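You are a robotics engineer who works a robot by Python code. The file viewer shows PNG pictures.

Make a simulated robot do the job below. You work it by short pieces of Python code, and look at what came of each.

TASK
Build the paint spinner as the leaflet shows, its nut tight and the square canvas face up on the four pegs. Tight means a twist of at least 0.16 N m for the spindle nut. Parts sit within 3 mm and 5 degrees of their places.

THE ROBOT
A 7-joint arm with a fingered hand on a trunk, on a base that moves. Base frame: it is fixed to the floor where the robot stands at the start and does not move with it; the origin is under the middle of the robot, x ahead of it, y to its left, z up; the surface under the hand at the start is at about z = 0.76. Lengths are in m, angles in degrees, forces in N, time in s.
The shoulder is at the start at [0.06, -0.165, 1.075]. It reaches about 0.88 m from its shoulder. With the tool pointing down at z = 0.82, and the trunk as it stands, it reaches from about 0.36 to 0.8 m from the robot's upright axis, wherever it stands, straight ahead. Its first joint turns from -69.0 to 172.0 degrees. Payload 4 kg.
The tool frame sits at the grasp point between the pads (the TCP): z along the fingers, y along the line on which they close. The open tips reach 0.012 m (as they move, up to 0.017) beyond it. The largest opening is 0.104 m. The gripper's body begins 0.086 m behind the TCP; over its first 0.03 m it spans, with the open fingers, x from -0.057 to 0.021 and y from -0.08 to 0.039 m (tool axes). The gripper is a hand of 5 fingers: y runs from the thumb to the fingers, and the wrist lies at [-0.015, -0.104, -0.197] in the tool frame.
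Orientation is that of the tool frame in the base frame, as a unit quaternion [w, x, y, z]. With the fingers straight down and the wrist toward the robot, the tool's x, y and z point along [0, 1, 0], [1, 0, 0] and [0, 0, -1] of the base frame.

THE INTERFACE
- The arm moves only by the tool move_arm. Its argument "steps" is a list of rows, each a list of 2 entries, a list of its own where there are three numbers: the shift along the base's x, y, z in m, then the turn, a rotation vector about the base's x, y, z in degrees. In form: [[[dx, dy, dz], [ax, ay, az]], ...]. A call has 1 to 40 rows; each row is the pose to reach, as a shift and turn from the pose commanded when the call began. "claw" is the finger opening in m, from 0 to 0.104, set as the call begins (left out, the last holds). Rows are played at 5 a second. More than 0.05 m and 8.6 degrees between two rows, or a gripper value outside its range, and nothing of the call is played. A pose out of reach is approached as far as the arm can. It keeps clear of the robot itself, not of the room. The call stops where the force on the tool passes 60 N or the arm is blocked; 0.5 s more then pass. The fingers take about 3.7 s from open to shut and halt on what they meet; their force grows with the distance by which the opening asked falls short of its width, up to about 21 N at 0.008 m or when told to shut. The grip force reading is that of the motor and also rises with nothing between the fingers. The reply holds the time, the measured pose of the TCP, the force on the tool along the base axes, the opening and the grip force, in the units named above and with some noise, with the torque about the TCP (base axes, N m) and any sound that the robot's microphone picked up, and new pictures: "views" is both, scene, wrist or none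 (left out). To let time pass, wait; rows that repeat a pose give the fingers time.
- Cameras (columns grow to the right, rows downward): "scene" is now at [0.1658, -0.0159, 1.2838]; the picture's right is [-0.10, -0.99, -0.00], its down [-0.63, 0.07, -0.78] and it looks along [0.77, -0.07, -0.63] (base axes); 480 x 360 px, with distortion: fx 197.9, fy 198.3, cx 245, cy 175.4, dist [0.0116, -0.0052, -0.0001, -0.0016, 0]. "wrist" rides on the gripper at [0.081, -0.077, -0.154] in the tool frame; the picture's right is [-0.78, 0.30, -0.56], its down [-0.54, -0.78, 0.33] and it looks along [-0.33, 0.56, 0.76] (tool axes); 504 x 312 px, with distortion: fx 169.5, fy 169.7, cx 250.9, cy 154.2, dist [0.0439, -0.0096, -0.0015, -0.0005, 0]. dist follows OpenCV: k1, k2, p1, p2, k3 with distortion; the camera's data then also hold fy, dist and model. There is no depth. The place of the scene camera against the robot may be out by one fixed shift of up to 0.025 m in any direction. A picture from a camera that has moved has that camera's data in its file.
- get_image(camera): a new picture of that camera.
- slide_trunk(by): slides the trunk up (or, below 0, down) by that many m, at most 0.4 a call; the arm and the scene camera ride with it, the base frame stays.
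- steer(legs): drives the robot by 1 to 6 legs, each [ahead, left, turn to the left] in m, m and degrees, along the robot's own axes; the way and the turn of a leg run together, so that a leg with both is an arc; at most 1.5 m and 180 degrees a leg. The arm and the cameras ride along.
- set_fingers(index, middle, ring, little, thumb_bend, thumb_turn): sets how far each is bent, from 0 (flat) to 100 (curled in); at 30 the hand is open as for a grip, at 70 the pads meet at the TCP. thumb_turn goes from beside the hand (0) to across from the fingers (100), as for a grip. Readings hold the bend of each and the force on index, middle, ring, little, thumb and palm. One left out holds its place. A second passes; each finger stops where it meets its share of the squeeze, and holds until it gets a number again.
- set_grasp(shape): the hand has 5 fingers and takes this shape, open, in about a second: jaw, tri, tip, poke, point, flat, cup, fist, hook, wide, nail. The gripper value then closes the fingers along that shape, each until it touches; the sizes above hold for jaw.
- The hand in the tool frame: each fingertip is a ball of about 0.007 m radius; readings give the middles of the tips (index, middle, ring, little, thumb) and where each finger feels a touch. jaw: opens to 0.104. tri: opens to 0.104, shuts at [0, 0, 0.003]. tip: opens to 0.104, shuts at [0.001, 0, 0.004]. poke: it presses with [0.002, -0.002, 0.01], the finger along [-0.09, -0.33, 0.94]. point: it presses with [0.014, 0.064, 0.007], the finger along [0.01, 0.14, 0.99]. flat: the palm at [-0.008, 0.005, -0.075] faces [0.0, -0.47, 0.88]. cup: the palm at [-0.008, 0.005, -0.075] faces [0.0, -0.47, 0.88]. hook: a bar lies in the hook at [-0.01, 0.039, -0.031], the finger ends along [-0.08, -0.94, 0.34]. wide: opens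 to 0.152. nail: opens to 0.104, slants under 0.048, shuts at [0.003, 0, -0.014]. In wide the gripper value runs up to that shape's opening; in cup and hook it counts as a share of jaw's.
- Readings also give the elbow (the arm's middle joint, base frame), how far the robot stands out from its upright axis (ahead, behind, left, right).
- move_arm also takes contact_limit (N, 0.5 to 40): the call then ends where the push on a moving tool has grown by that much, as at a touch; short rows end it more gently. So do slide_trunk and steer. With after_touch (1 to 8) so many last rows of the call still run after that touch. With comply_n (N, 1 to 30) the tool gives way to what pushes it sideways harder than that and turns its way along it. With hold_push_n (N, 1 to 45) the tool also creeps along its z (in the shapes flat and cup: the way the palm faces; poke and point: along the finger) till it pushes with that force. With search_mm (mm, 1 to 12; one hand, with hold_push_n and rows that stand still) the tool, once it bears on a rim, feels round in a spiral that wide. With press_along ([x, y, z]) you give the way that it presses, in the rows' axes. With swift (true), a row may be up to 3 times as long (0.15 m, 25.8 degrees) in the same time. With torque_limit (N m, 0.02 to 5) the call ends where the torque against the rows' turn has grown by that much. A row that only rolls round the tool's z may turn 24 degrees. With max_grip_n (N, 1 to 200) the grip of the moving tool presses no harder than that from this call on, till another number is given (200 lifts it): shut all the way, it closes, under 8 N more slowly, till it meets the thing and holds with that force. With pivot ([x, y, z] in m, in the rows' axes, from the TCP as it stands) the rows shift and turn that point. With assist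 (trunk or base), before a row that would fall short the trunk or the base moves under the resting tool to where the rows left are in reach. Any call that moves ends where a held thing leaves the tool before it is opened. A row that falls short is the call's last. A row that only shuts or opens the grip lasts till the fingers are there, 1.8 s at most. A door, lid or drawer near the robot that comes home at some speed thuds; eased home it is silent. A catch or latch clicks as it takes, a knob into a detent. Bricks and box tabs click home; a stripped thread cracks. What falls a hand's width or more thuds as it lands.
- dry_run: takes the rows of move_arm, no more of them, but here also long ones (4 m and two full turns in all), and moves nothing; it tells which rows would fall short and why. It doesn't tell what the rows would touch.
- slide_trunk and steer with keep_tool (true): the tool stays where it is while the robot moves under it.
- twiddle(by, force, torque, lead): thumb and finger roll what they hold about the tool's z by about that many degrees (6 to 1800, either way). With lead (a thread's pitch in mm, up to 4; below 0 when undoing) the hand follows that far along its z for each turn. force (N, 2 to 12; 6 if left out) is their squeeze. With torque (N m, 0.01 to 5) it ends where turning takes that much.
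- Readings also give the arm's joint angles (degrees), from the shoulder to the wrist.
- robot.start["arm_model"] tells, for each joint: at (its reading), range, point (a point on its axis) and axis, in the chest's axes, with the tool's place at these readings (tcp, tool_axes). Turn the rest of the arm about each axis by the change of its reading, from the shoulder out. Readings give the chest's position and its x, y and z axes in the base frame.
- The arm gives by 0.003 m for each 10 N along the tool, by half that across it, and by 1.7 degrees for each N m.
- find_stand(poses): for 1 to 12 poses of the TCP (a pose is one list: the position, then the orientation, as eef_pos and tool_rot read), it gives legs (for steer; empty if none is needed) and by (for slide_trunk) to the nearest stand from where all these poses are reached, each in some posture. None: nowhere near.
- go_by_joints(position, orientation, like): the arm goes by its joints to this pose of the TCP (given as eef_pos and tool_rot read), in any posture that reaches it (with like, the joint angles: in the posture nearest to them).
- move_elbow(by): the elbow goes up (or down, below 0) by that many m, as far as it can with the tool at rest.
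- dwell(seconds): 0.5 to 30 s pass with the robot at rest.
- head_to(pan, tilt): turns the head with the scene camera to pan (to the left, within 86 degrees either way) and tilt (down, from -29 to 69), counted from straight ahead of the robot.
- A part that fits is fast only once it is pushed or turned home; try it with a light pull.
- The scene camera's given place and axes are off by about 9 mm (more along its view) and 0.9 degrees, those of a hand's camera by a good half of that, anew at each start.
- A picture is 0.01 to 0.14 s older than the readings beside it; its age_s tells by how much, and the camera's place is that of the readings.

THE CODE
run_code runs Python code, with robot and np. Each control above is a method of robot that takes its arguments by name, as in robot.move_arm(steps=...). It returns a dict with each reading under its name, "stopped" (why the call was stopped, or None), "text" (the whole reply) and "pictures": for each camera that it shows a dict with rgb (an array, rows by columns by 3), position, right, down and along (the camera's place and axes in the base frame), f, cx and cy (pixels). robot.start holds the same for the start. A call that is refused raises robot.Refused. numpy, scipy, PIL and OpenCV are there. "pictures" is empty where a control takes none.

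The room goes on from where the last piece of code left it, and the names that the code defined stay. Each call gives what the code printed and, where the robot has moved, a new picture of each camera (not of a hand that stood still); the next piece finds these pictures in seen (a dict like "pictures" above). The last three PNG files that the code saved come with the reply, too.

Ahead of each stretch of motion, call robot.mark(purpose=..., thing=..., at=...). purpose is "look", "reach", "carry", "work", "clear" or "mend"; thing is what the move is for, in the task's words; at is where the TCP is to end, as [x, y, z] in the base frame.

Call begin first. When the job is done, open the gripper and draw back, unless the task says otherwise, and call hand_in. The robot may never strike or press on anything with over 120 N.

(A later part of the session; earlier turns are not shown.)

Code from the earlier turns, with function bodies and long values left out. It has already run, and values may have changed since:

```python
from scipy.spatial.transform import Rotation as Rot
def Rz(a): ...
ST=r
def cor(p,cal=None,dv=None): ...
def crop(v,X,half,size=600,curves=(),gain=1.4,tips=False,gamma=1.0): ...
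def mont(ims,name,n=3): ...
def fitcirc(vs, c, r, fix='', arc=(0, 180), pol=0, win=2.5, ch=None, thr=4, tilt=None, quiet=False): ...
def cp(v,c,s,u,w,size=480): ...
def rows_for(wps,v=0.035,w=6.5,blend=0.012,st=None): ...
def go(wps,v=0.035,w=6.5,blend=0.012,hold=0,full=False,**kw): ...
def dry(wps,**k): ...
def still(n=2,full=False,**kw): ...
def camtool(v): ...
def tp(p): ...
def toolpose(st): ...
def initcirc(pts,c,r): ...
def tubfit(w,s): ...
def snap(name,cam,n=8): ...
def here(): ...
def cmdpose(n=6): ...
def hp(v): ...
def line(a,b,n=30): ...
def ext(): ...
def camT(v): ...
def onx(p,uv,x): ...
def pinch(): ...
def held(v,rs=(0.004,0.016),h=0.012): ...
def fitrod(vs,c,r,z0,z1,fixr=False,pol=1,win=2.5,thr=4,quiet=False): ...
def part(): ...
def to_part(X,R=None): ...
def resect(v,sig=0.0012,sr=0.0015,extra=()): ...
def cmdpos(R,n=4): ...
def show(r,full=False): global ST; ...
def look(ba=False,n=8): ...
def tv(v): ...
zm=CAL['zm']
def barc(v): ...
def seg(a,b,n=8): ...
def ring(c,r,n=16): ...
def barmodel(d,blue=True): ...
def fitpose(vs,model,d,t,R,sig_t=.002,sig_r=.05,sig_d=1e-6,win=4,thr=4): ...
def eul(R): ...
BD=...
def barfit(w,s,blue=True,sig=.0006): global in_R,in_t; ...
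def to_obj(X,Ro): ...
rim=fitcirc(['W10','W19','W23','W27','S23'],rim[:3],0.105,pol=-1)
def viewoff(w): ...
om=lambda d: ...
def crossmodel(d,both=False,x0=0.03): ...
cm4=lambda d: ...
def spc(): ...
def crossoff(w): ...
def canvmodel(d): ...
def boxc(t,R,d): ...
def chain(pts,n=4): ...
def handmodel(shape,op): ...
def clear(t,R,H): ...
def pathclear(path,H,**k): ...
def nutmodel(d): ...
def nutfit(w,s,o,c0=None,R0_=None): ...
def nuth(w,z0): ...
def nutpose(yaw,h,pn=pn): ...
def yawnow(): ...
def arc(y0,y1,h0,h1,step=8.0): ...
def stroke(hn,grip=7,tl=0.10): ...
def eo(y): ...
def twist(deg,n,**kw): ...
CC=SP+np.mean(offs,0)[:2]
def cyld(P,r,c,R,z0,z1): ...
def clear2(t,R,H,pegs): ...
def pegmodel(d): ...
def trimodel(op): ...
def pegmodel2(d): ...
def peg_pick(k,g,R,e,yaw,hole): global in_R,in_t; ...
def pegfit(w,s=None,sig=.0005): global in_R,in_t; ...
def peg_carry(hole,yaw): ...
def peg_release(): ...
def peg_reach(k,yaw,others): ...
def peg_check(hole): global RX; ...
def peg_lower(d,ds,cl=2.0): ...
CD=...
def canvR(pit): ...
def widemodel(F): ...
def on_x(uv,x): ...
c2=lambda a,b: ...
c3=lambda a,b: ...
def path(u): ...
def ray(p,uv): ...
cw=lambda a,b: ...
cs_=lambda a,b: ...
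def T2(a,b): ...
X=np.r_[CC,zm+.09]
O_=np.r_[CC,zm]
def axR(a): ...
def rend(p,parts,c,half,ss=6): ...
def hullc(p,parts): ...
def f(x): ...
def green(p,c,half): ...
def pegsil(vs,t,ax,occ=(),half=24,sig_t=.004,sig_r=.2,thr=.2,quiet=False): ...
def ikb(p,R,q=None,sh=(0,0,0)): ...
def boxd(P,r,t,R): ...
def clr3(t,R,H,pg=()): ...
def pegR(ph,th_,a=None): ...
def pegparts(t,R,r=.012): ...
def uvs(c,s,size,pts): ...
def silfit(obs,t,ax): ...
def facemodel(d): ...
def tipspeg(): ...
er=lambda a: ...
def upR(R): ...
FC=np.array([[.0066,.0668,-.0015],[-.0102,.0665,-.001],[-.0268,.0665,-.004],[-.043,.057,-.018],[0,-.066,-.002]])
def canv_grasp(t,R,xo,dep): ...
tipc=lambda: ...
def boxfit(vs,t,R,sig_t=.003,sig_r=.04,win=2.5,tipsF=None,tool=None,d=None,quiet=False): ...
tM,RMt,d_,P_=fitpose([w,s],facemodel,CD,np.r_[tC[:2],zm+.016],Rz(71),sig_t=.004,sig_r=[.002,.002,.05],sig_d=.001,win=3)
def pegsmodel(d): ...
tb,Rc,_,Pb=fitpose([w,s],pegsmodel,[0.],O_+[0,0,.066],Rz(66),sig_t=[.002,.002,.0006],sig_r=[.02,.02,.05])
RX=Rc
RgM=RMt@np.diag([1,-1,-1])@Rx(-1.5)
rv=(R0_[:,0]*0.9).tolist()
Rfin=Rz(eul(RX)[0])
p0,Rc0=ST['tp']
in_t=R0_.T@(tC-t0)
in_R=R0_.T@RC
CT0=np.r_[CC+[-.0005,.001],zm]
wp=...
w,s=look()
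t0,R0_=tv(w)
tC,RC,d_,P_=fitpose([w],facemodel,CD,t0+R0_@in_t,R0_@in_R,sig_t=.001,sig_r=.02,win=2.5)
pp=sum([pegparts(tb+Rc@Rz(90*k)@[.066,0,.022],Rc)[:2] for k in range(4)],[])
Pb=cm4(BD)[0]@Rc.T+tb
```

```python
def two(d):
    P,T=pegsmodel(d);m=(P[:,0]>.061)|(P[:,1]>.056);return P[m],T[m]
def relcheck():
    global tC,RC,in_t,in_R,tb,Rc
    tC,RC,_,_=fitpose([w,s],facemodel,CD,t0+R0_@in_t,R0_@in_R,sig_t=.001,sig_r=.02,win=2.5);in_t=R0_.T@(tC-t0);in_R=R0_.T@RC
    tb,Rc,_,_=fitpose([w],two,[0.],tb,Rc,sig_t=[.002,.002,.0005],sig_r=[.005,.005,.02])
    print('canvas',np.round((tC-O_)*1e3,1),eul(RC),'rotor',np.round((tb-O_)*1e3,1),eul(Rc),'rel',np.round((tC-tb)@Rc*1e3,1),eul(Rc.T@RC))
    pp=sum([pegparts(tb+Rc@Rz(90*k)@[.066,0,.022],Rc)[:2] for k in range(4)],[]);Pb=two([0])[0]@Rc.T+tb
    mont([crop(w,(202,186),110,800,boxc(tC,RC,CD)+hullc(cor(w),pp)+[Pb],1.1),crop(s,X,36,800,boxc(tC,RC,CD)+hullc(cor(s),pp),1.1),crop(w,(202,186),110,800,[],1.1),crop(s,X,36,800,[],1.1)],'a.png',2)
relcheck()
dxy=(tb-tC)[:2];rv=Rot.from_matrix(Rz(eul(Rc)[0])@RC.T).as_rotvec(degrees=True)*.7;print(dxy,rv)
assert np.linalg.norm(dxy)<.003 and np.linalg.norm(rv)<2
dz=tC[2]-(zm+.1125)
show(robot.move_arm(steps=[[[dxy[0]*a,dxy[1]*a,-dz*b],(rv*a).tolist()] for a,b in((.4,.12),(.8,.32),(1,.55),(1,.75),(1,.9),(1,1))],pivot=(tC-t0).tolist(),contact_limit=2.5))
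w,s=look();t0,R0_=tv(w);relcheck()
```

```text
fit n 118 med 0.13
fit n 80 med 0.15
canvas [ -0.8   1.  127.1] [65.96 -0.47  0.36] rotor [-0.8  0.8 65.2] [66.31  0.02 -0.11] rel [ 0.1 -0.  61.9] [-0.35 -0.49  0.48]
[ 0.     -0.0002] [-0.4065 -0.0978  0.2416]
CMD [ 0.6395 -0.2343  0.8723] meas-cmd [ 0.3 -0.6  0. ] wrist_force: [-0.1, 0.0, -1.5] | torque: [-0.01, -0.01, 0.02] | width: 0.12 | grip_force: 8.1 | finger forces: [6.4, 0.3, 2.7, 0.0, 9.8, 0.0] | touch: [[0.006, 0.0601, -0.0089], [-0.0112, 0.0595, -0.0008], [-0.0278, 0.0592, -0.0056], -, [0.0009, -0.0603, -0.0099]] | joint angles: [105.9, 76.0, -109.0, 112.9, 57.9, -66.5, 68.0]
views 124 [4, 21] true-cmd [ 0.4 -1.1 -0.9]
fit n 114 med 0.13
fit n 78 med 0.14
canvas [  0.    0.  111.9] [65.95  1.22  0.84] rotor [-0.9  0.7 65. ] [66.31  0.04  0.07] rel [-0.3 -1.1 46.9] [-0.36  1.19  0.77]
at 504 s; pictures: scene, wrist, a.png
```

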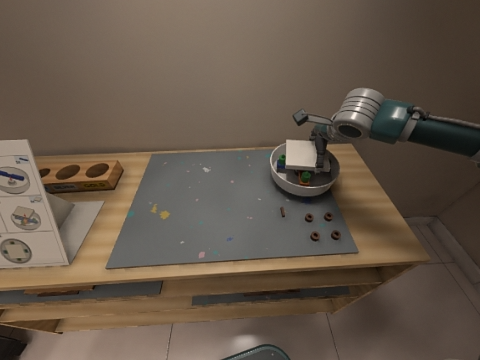

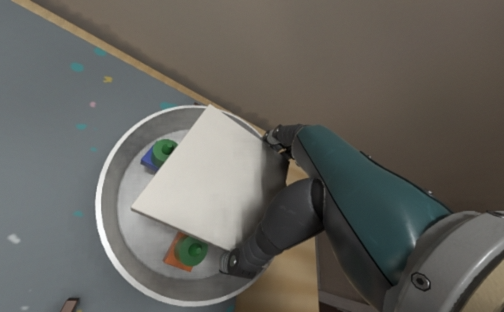

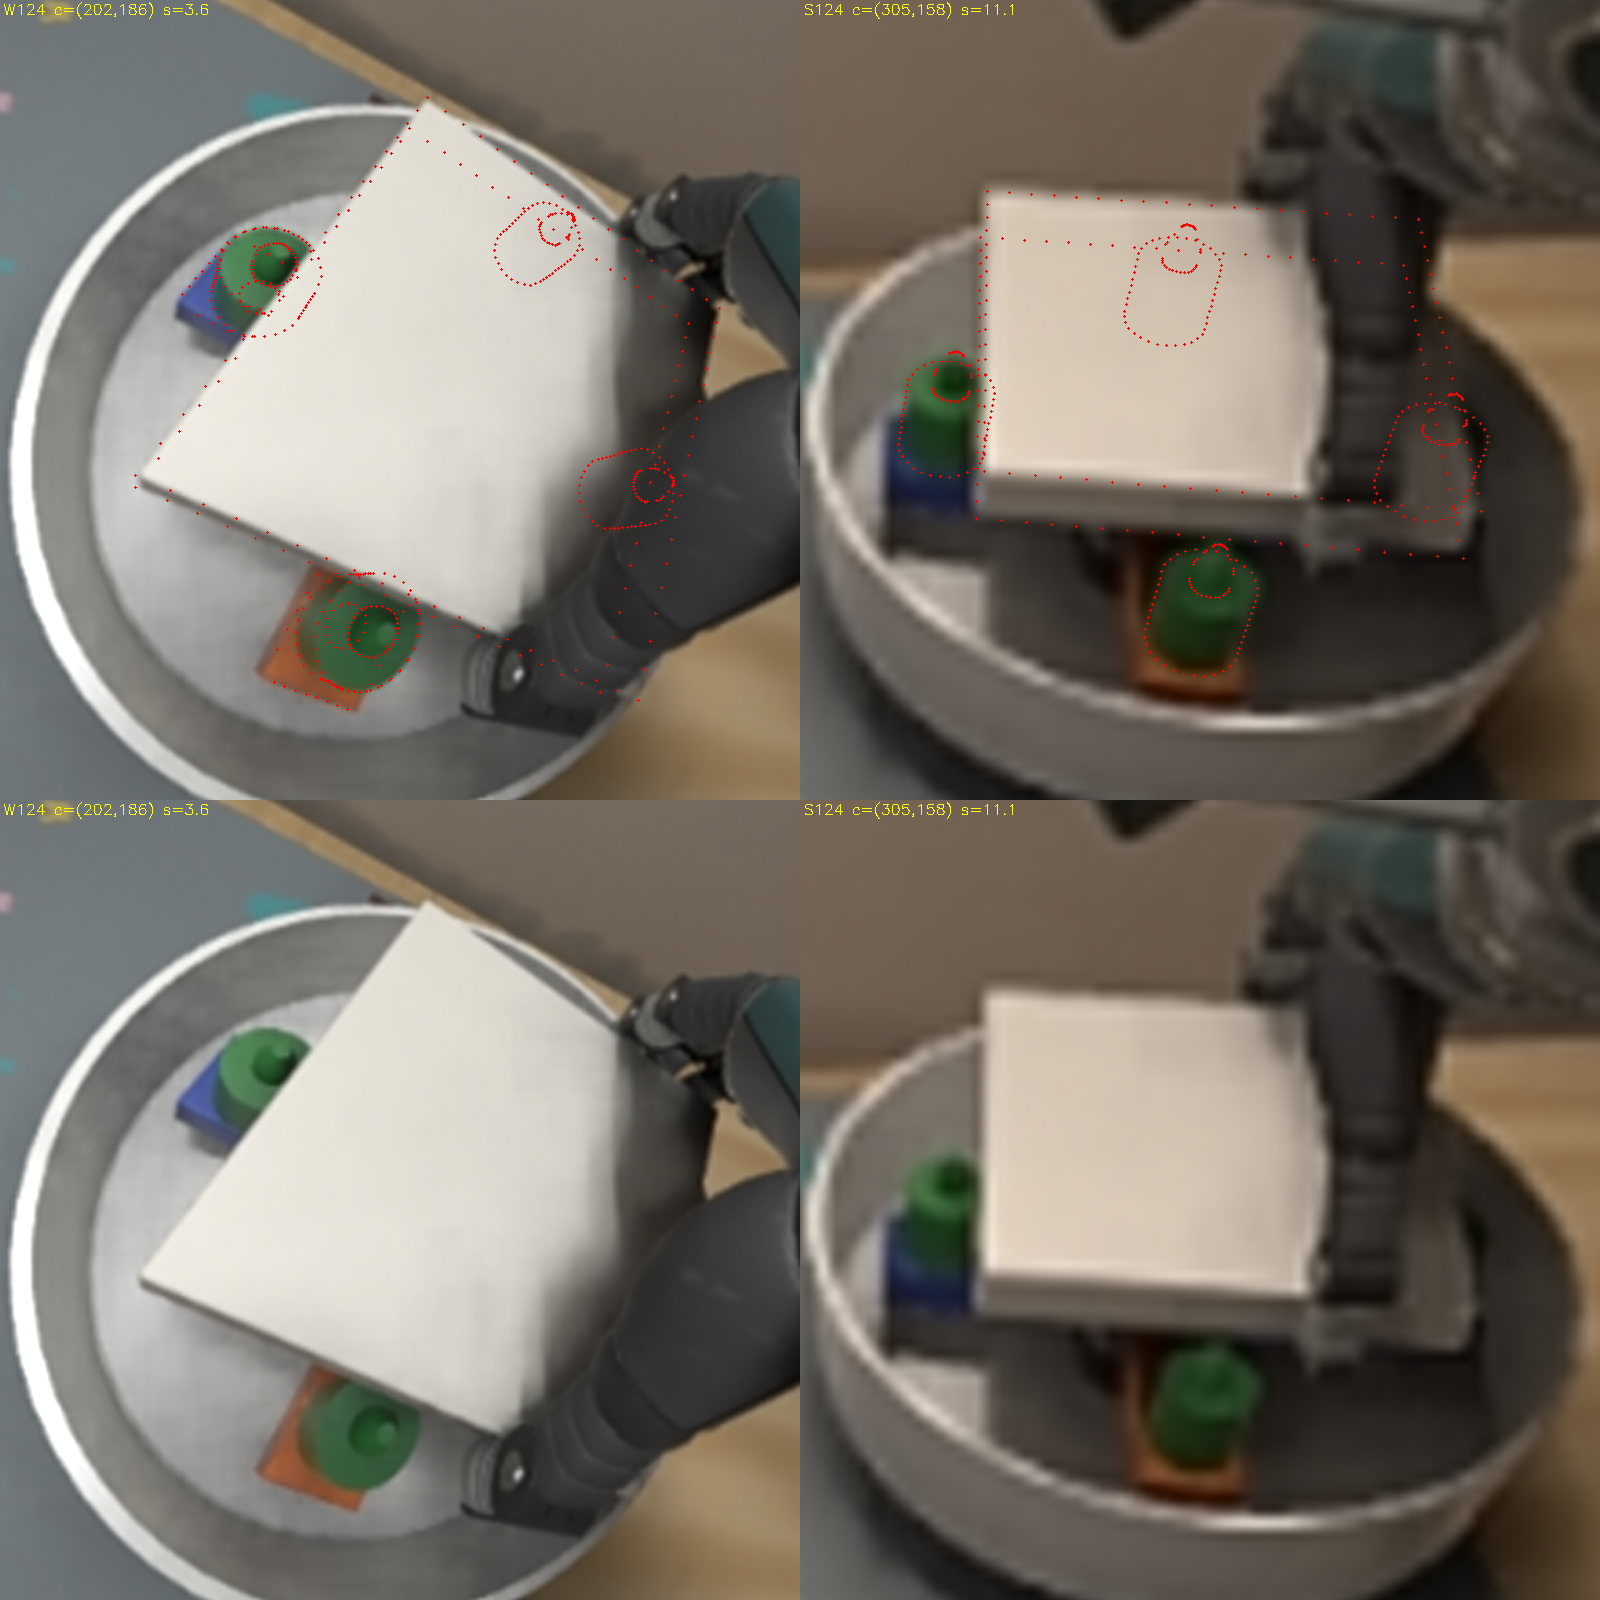

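```python
dxy=(Rc@[.0003,.0013,0])[:2];rv=Rot.from_matrix(Rz(eul(Rc)[0])@RC.T).as_rotvec(degrees=True)*.6;dz=.0085
show(robot.move_arm(steps=[[[dxy[0]*a,dxy[1]*a,-dz*b],(rv*a).tolist()] for a,b in((.5,.1),(1,.28),(1,.48),(1,.66),(1,.8),(1,.91),(1,1))],pivot=(tC-t0).tolist(),contact_limit=2.5))
w,s=look();t0,R0_=tv(w);relcheck()
```

```text
CMD [ 0.6388 -0.2334  0.8633] meas-cmd [-0.8 -0.6  1. ] wrist_force: [-0.2, 0.3, -0.7] | torque: [-0.01, 0.0, -0.01] | width: 0.1189 | grip_force: 8.1 | finger forces: [6.2, 1.0, 2.1, 0.0, 9.3, 0.1] | touch: [[0.0067, 0.0583, -0.0093], [-0.0114, 0.0585, 0.0004], [-0.0275, 0.0588, -0.0063], -, [0.0001, -0.0608, -0.0119]] | joint angles: [104.7, 76.5, -109.3, 113.5, 56.2, -65.0, 69.5]
views 125 [4, 21] true-cmd [ 0.2 -0.7  0.3]
fit n 115 med 0.14
fit n 72 med 0.12
canvas [ -1.8   1.5 103.8] [66.35  0.61 -0.34] rotor [-1.2  0.7 65.3] [66.22 -0.08 -0.15] rel [ 0.5  0.8 38.5] [ 0.14  0.68 -0.19]
at 506 s; pictures: scene, wrist, a.png
```

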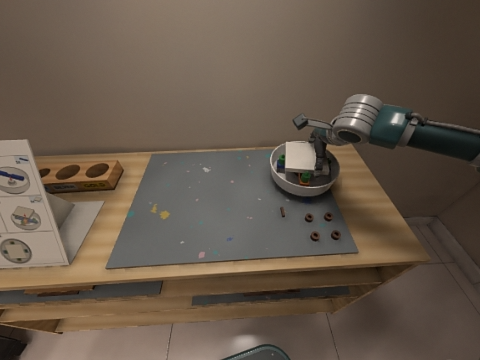

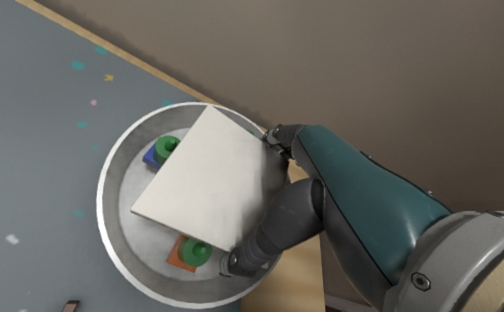

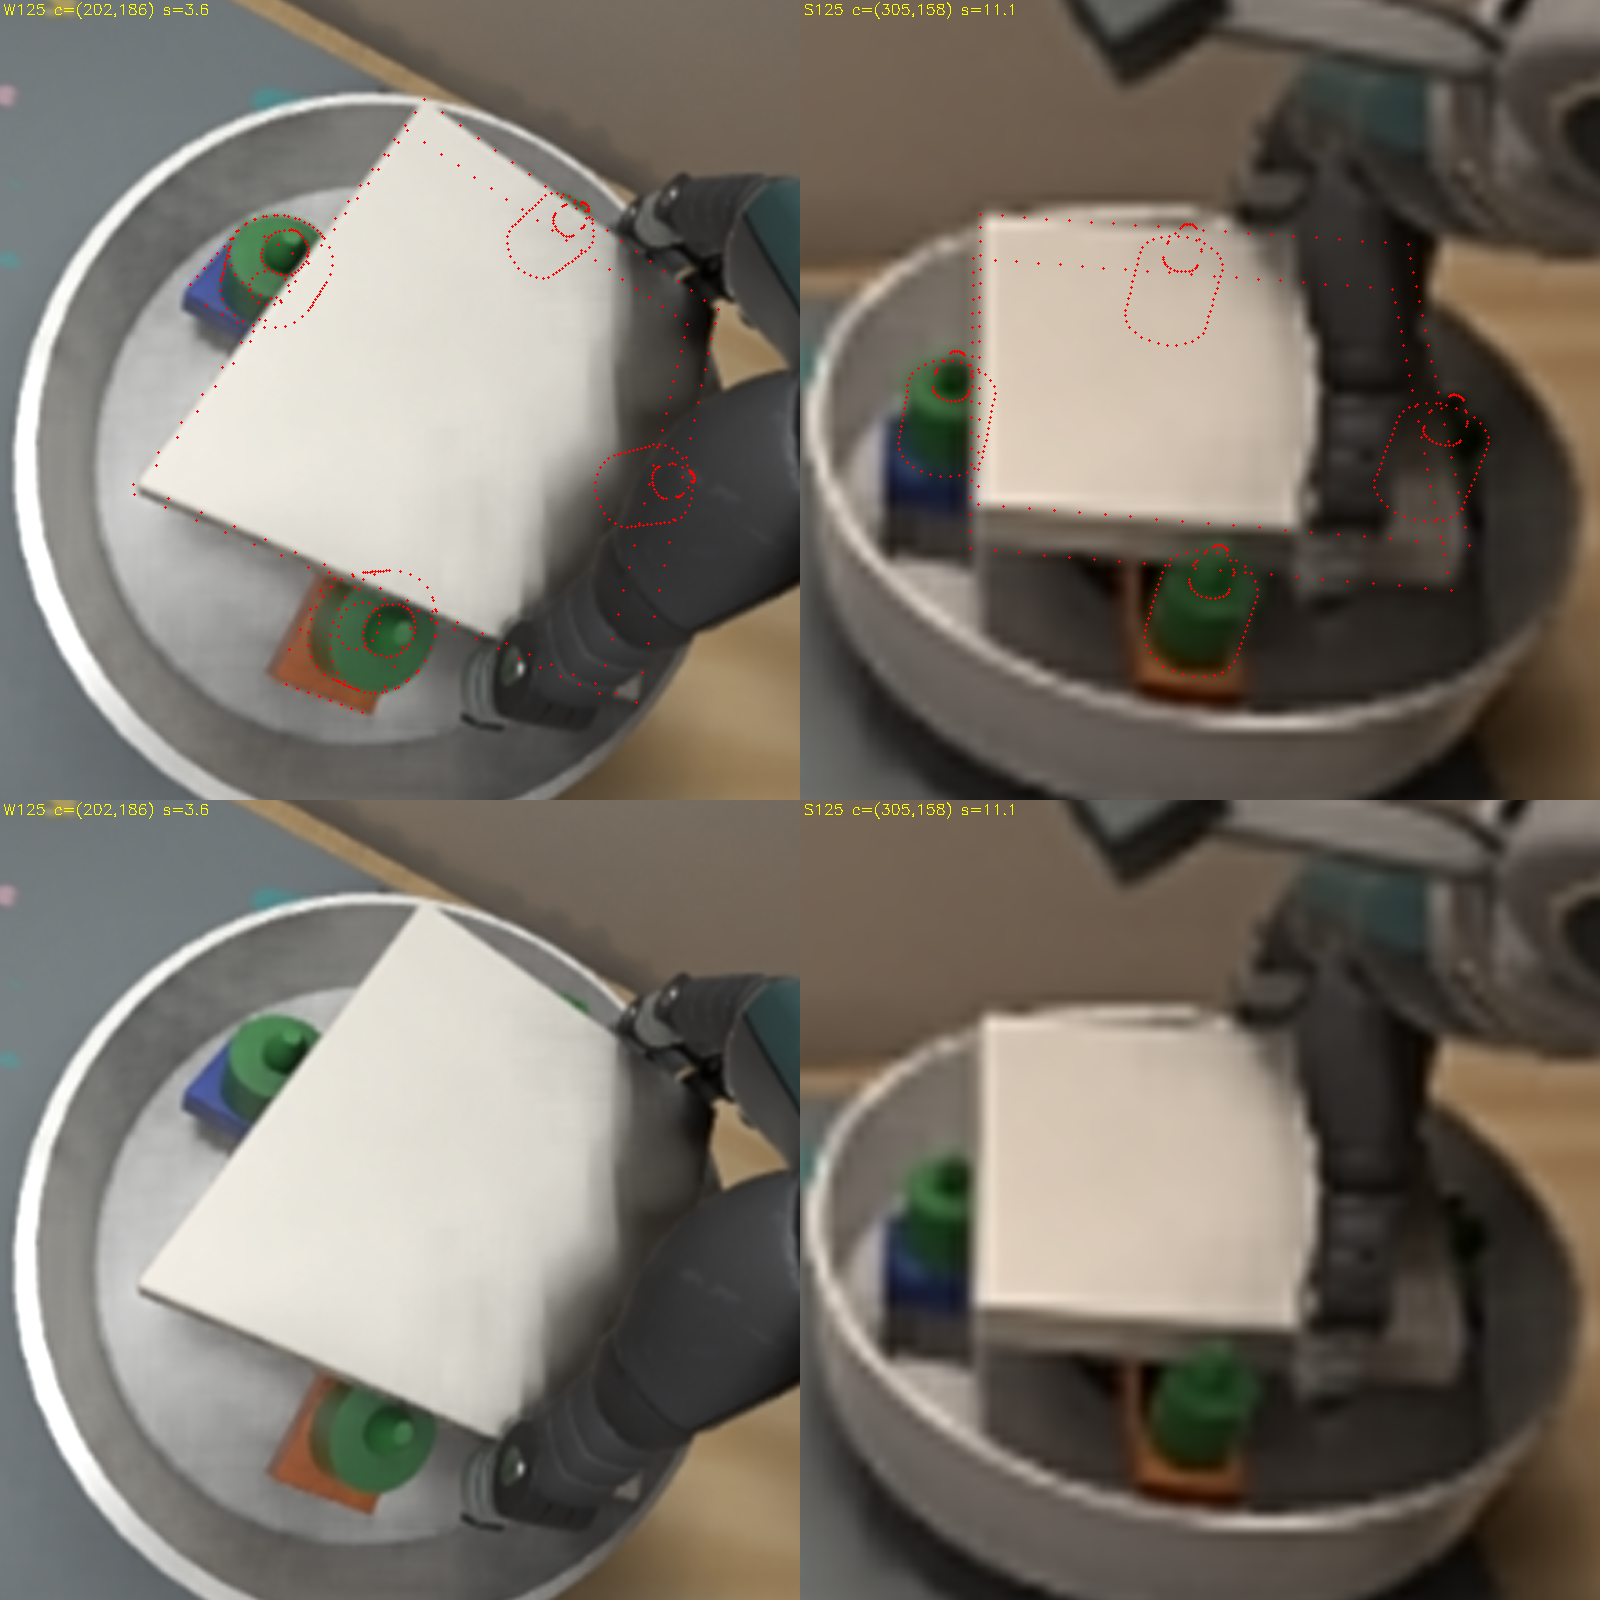

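```python
dxy=(Rc@[-.0002,-.0004,0])[:2]
show(robot.move_arm(steps=[[[dxy[0]*a,dxy[1]*a,-.0014*a],[0,0,0]] for a in(.5,1,1,1,1)],contact_limit=3))
w,s=look();t0,R0_=tv(w);relcheck()
```

```text
CMD [ 0.6388 -0.2339  0.8617] meas-cmd [-1.1 -0.4  0.8] wrist_force: [-0.2, -0.1, 0.0] | mean force: [0.04, 0.04, 0.0] | torque: [0.04, 0.0, -0.04] | width: 0.117 | grip_force: 8.2 | finger forces: [5.2, 1.1, 2.5, 0.0, 8.7, 0.1] | touch: [[0.007, 0.0601, -0.009], [-0.0104, 0.0587, 0.0], [-0.0271, 0.0592, -0.0051], -, [0.0014, -0.0606, -0.0112]] | joint angles: [104.5, 76.6, -109.3, 113.4, 56.1, -64.8, 69.5]
views 126 [4, 20] true-cmd [ 0.3 -0.6  0.7]
fit n 112 med 0.12
fit n 73 med 0.13
canvas [ -1.5   1.1 102.8] [66.45  0.17 -0.13] rotor [-1.   0.8 65.1] [66.22  0.01 -0.38] rel [ 0.2  0.3 37.7] [0.23 0.16 0.25]
at 507 s; pictures: scene, wrist, a.png
```

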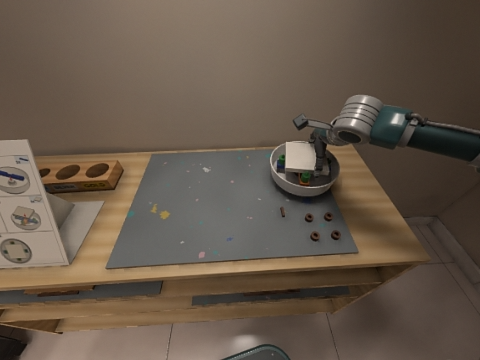

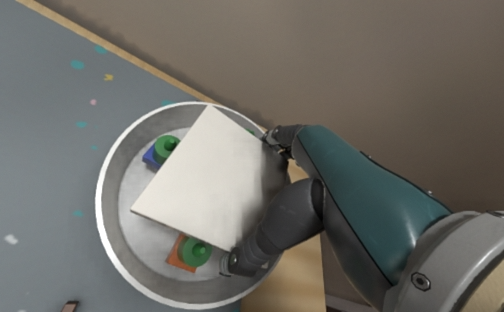

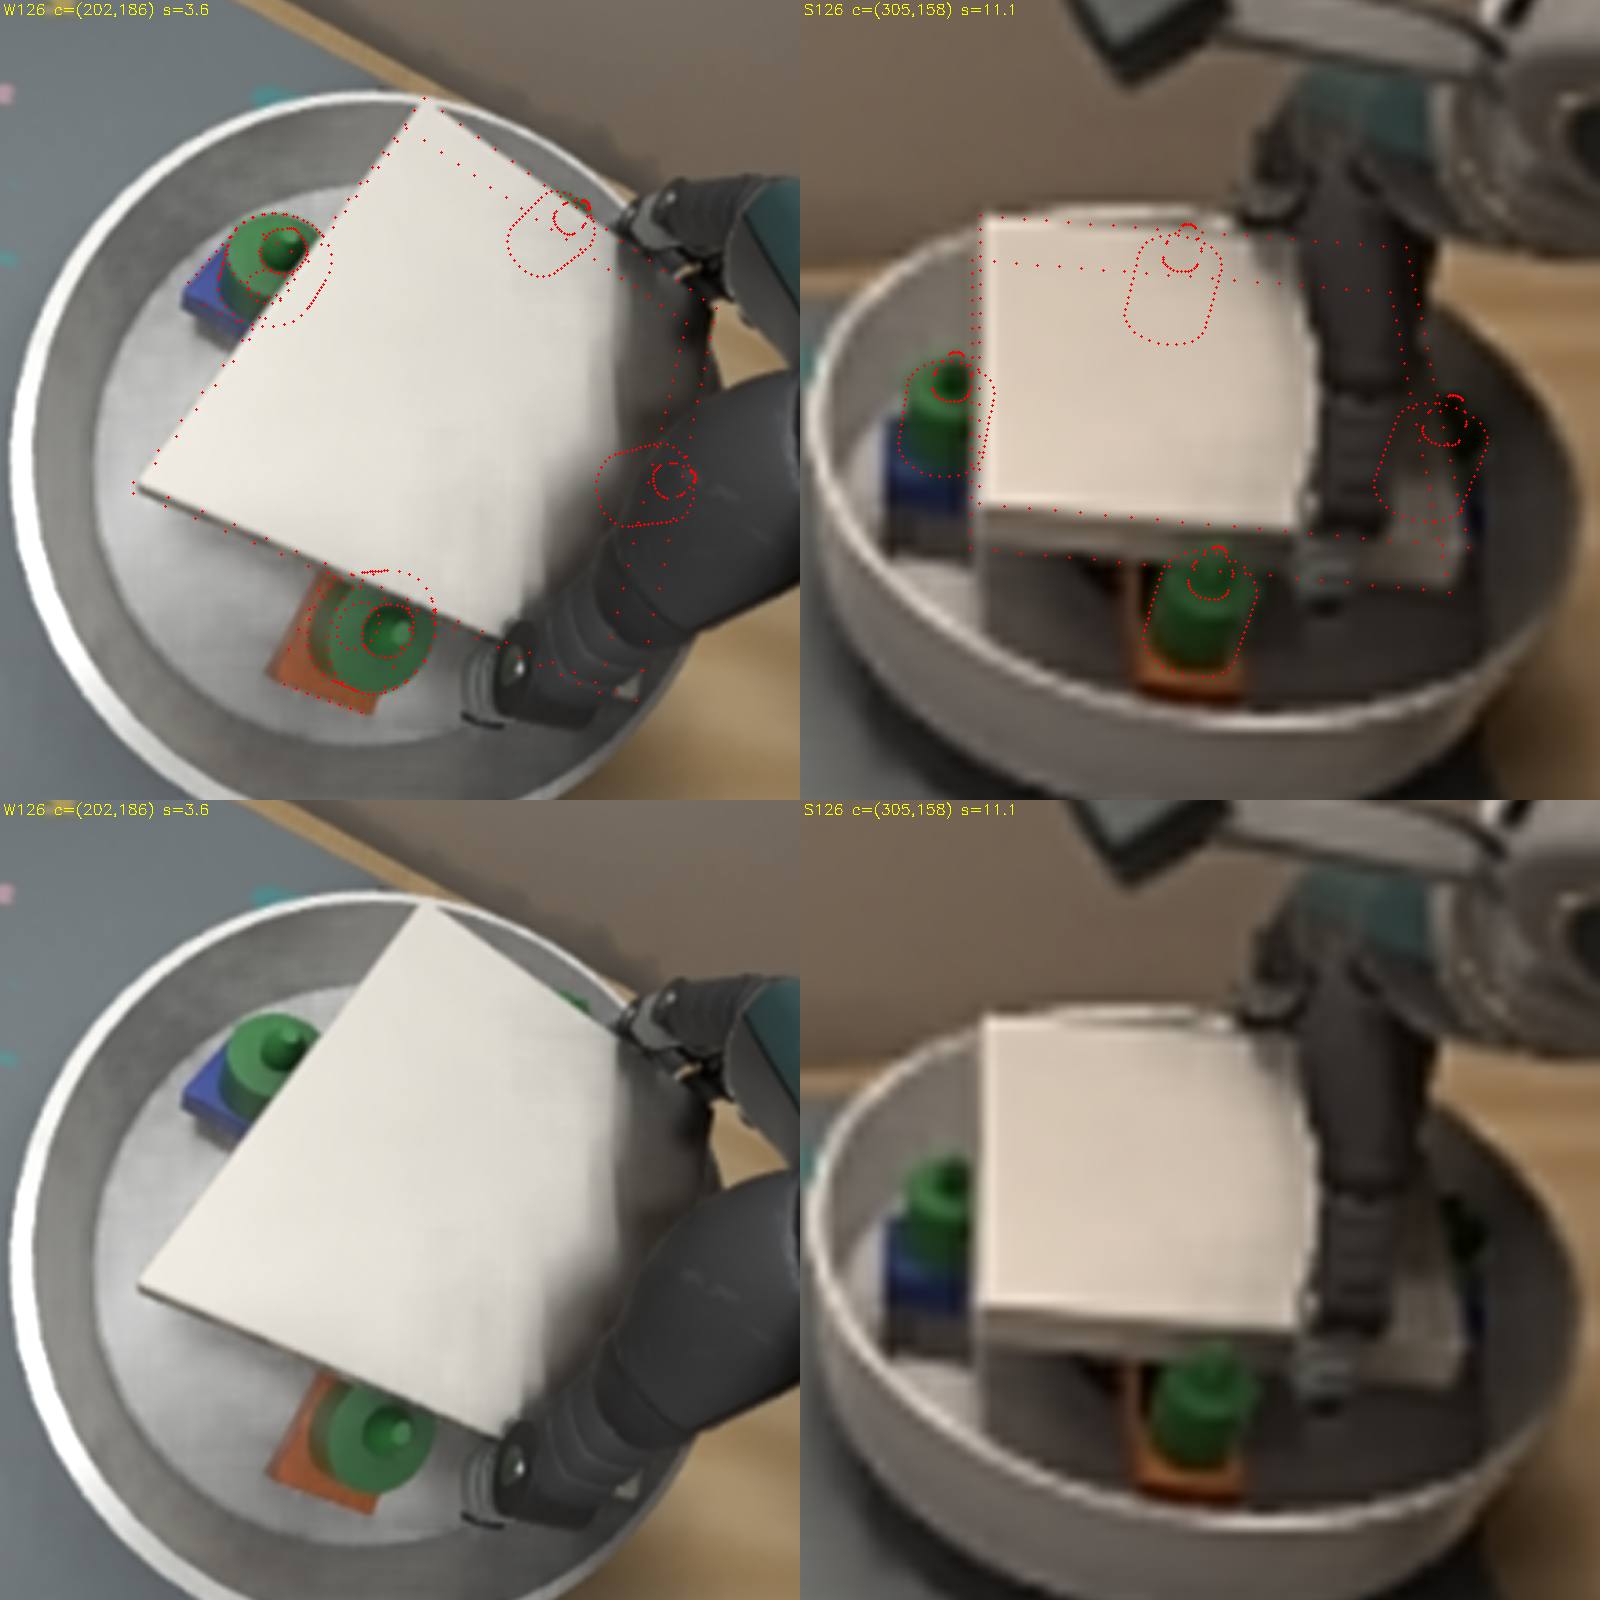

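```python
p0,Rc0=ST['tp'];pe=p0+[-.035,-.075,.11]
robot.mark(purpose='clear',thing='square canvas',at=pe.tolist())
still(2,claw=.138,full=True)
w,s=look();t0,R0_=tv(w);in_t=R0_.T@(tC-t0);in_R=R0_.T@RC;relcheck();print(tipc())
```

```text
CMD [ 0.6391 -0.234   0.8621] meas-cmd [-0.6  0.2 -0.4] wrist_force: [0.6, -0.3, -0.3] | mean force: [0.36, 0.03, 0.67] | torque: [-0.01, -0.03, 0.0] | width: 0.1398 | grip_force: 0.0 | shape: wide | bend: [19.0, 21.0, 18.0, 10.0, 0.0, 100.0] | finger forces: [0.1, 0.1, 0.0, 0.1, 0.1, 0.0] | fingertips: [[0.0063, 0.0759, -0.0086], [-0.0109, 0.0757, -0.0069], [-0.0271, 0.0767, -0.0109], [-0.0434, 0.0706, -0.0298], [0.0, -0.0773, -0.0091]] | joint angles: [104.4, 76.5, -109.3, 113.4, 56.0, -64.7, 69.6] | joints allow a turn about the tool's z of: [120.0, -210.0] | stands out: [0.619, 0.24, 0.24, 0.565]
views 127 [4, 20] true-cmd [ 0.  -0.3 -0.9]
fit n 105 med 0.11
fit n 75 med 0.11
canvas [ -1.4   1.4 102.8] [66.09 -0.08  0.12] rotor [-0.6  0.9 65.2] [65.94 -0.13 -0.35] rel [ 0.3  0.7 37.7] [0.14 0.05 0.47]
[[-18.0, -76.6, -0.2], [-35.1, -76.8, -2.6], [-51.4, -78.1, 0.9], [-68.5, -71.9, 19.0], [-27.4, 76.4, -3.8]]
at 508 s; pictures: scene, wrist, a.png
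```

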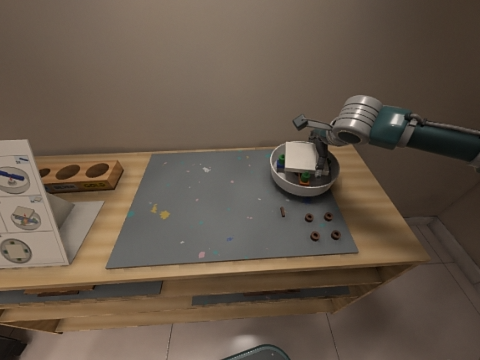

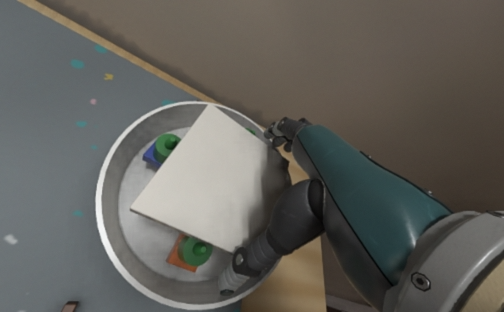

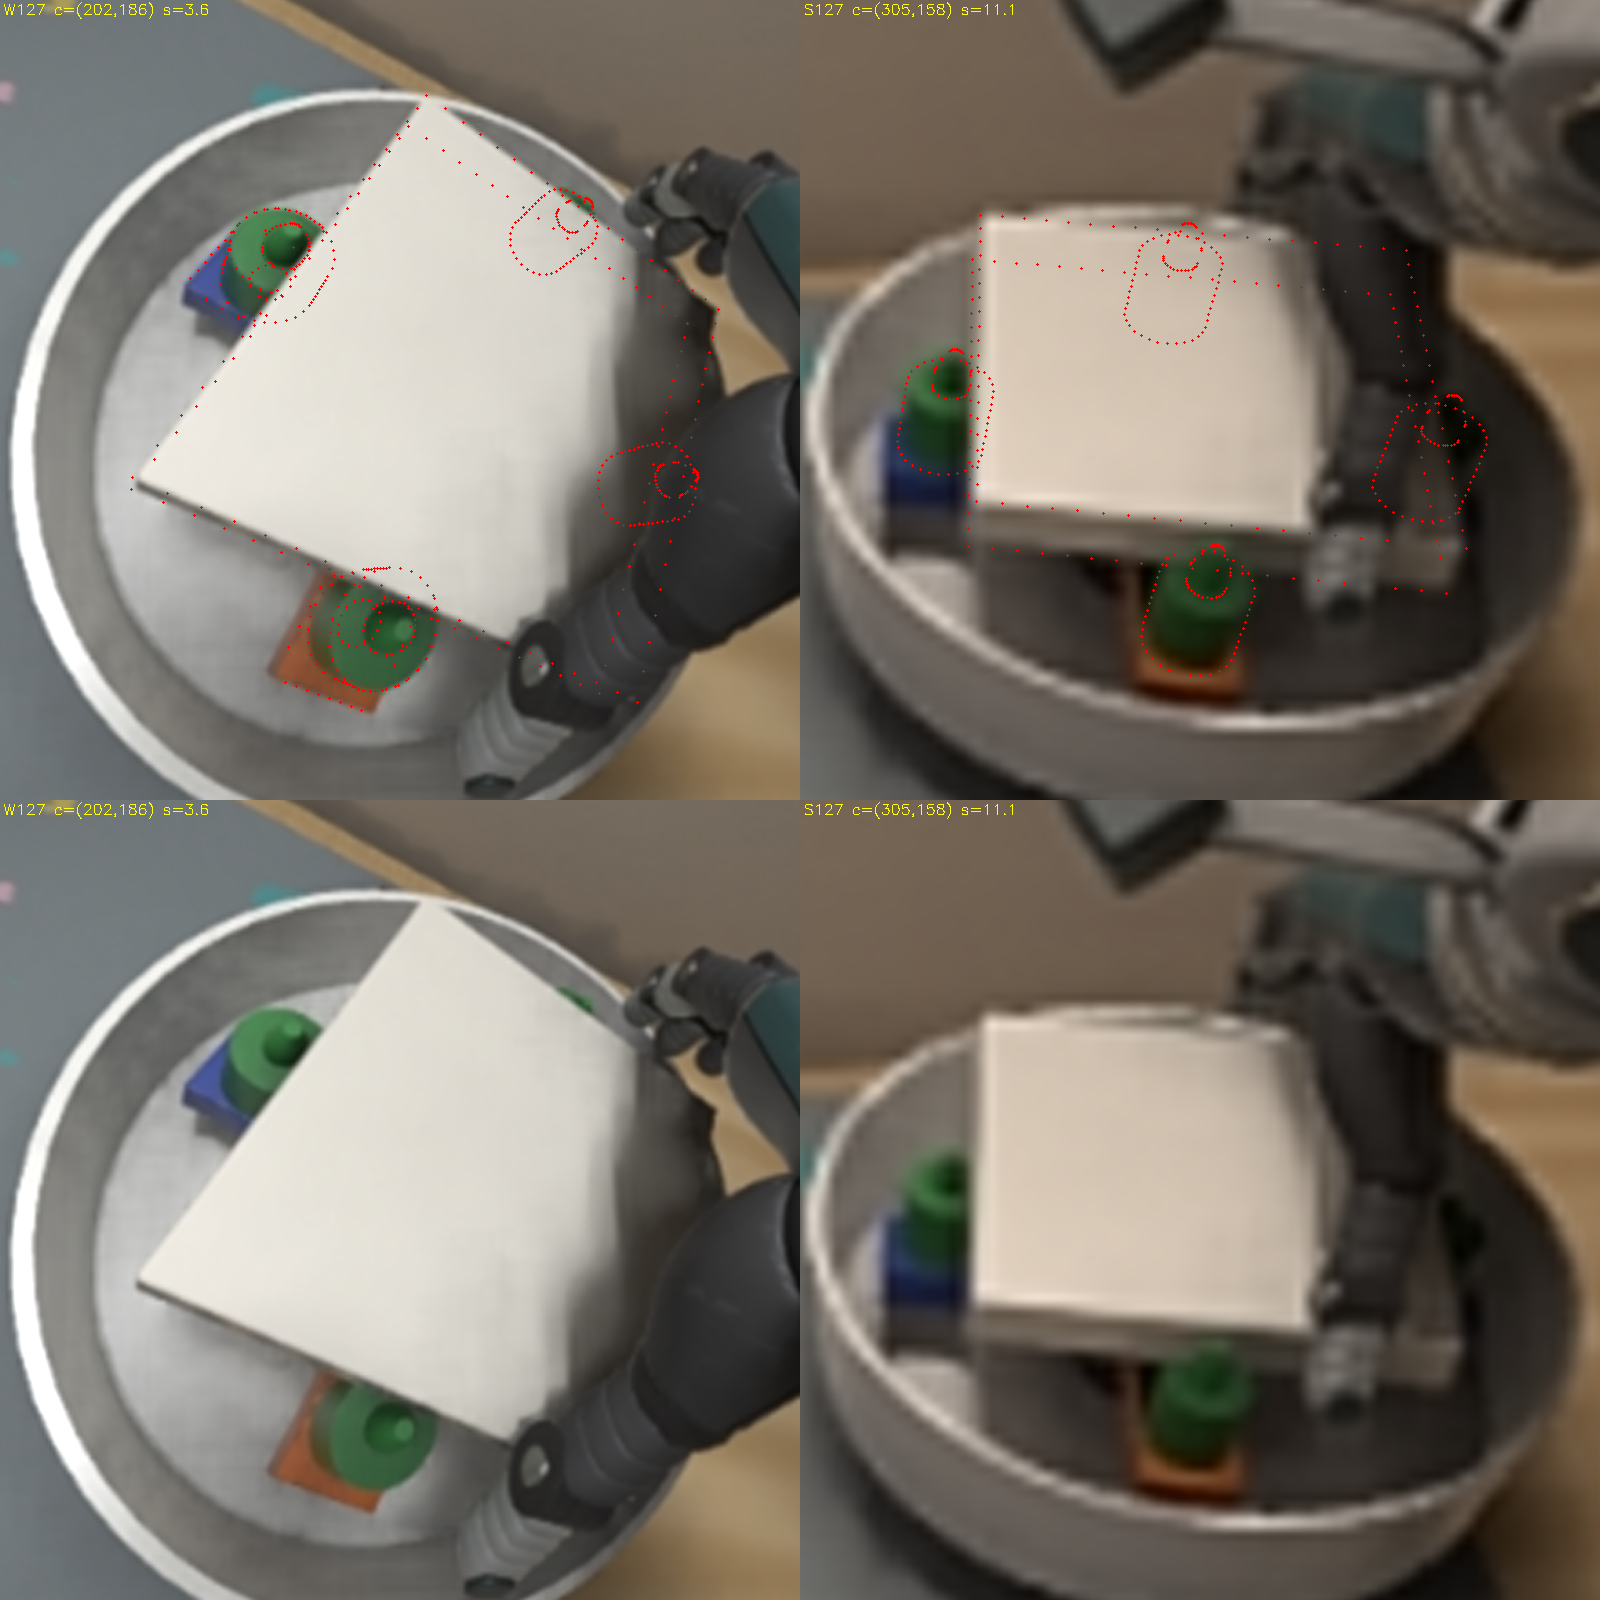

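```python
go([(p0+[0,0,.05],None),(pe,None)],v=.022,blend=.01)
w,s=look();t0,R0_=tv(w)
tC,RC,_,_=fitpose([w,s],facemodel,CD,tC,RC,sig_t=.002,sig_r=.02,win=2.5)
def outer(d):
    P,T=pegsmodel(d);m=np.abs(P[:,:2]).max(1)>.066;return P[m],T[m]
tb,Rc,_,Pb=fitpose([w,s],outer,[0.],tb,Rc,sig_t=[.002,.002,.0005],sig_r=[.005,.005,.02])
print('rel',np.round((tC-tb)@Rc*1e3,1),eul(Rc.T@RC),'rotor',np.round((tb-O_)*1e3,1),eul(Rc),'tub',fitcirc([w,s],rim[:3],rim[3],fix='r',pol=-1,quiet=True)-rim)
pp=sum([pegparts(tb+Rc@Rz(90*k)@[.066,0,.022],Rc)[:2] for k in range(4)],[])
mont([crop(w,X,80,800,boxc(tC,RC,CD)+hullc(cor(w),pp),1.0),crop(s,X,36,800,boxc(tC,RC,CD)+hullc(cor(s),pp),1.1),crop(w,X,80,800,[],1.0),crop(s,X-[0,0,.02],44,800,[],1.1)],'a.png',2)
```

```text
CMD [ 0.6038 -0.3087  0.9716] meas-cmd [-0.1  0.8 -0.1] wrist_force: [0.4, -0.4, 0.1] | torque: [0.0, 0.0, 0.02] | width: 0.1404 | grip_force: 0.0 | finger forces: [0.0, 0.0, 0.1, 0.0, 0.0, 0.0] | joint angles: [113.6, 86.3, -98.1, 110.1, 70.0, -76.0, 47.9]
views 128 [3, 21] true-cmd [-0.6  0.6 -0.5]
fit n 132 med 0.09
fit n 164 med 0.15
rel [ 0.8  0.5 36.9] [-0.05  0.71  0.62] rotor [-0.8  1.3 66. ] [65.95 -0.13 -0.39] tub [-0.      0.0007 -0.0001  0.    ]
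at 511 s; pictures: scene, wrist, a.png
```

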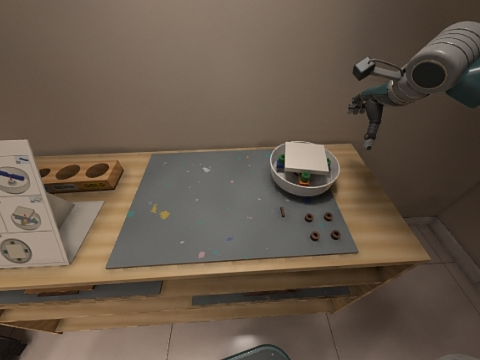

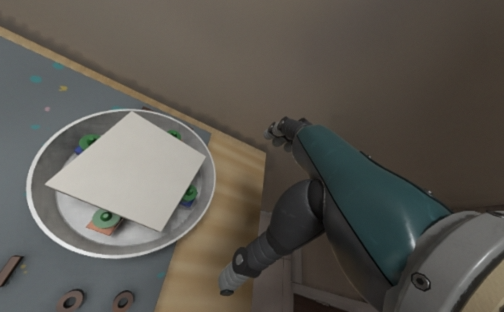

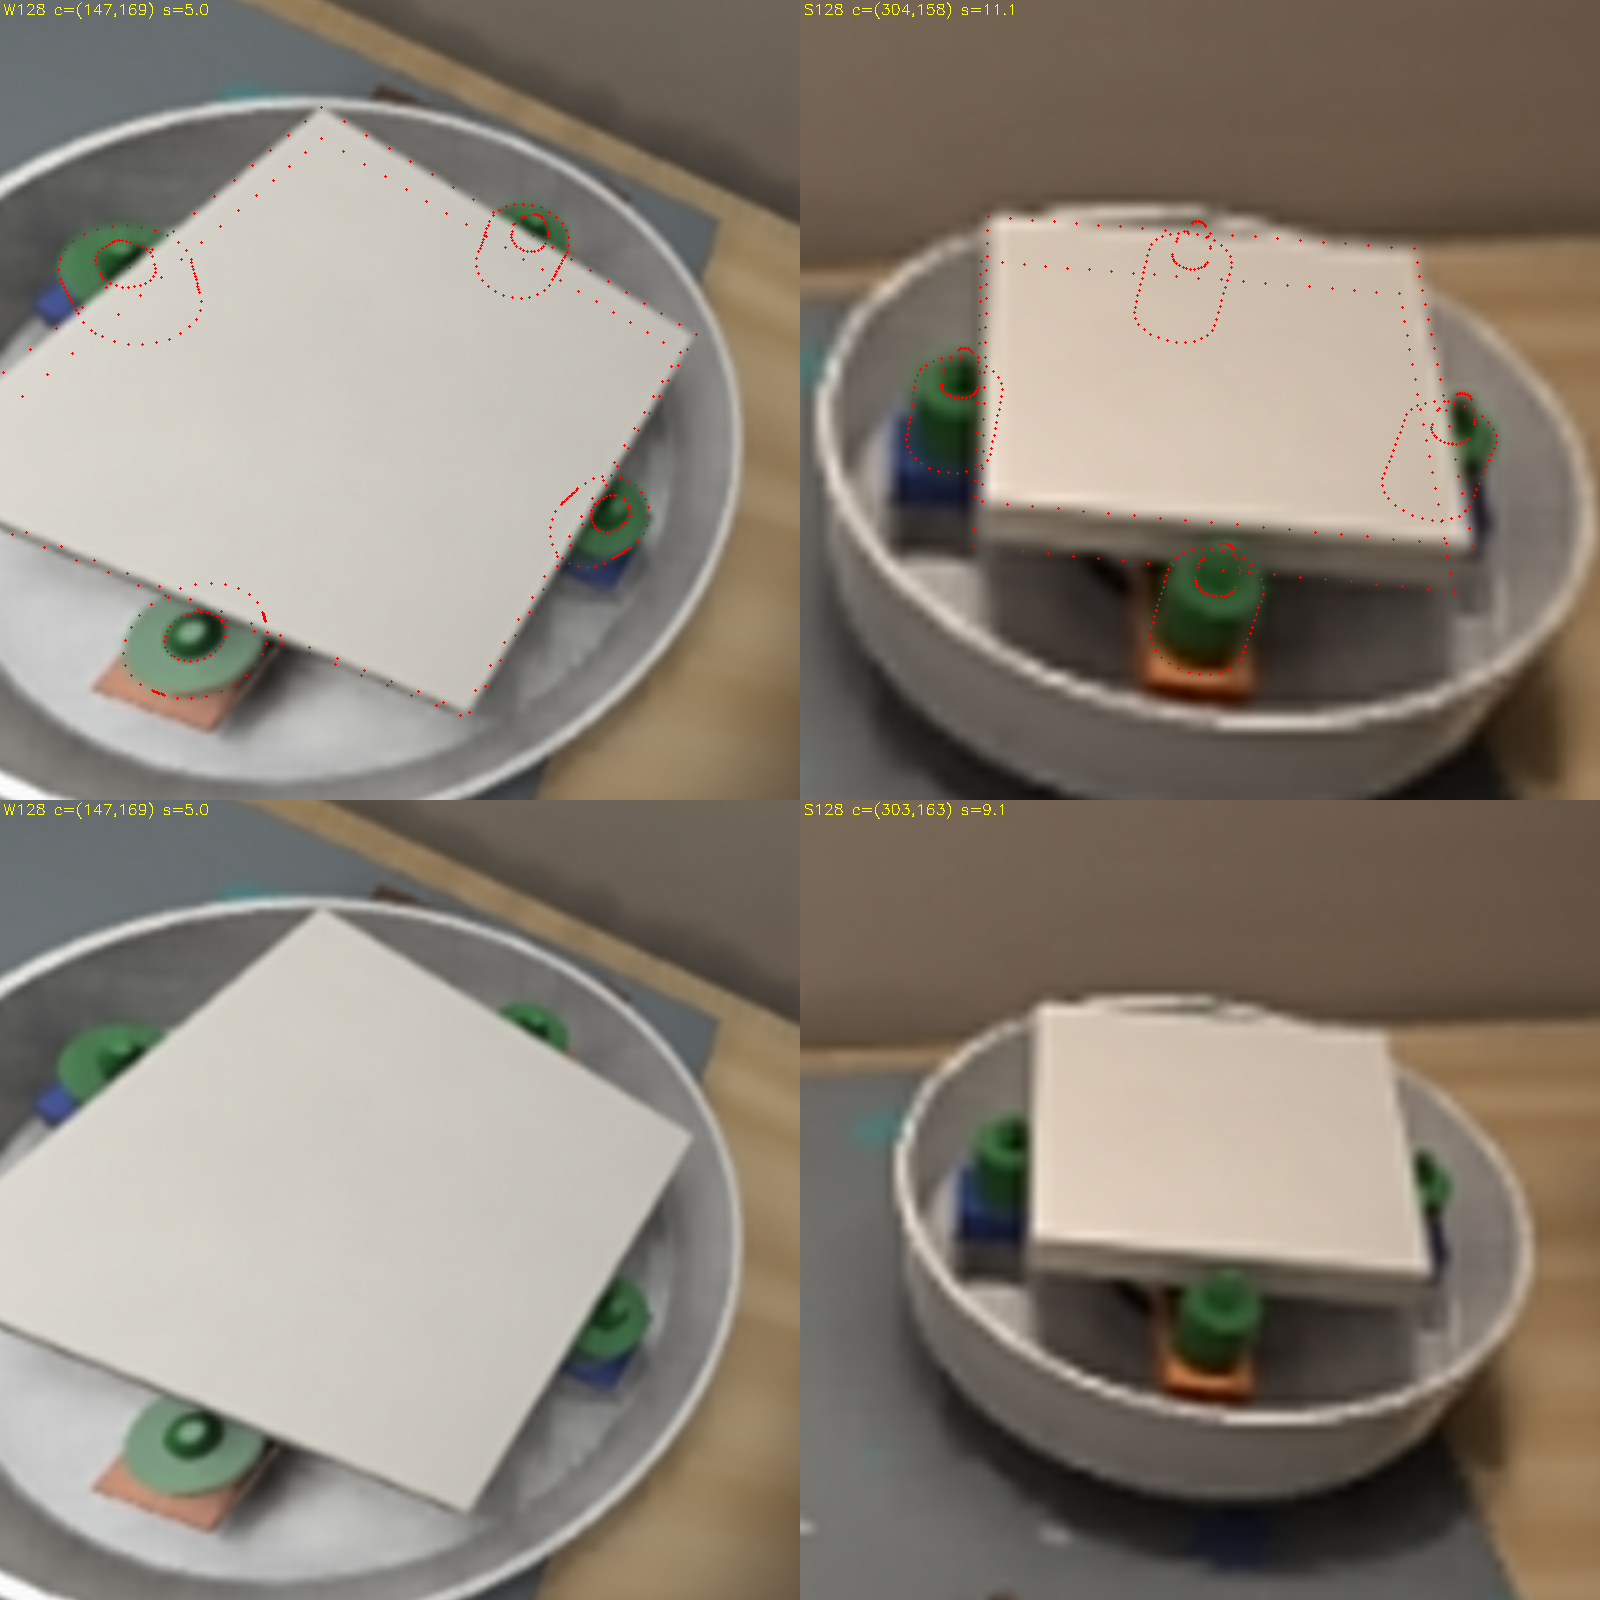

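Request:
hand_in()

```text
Handed in.
```

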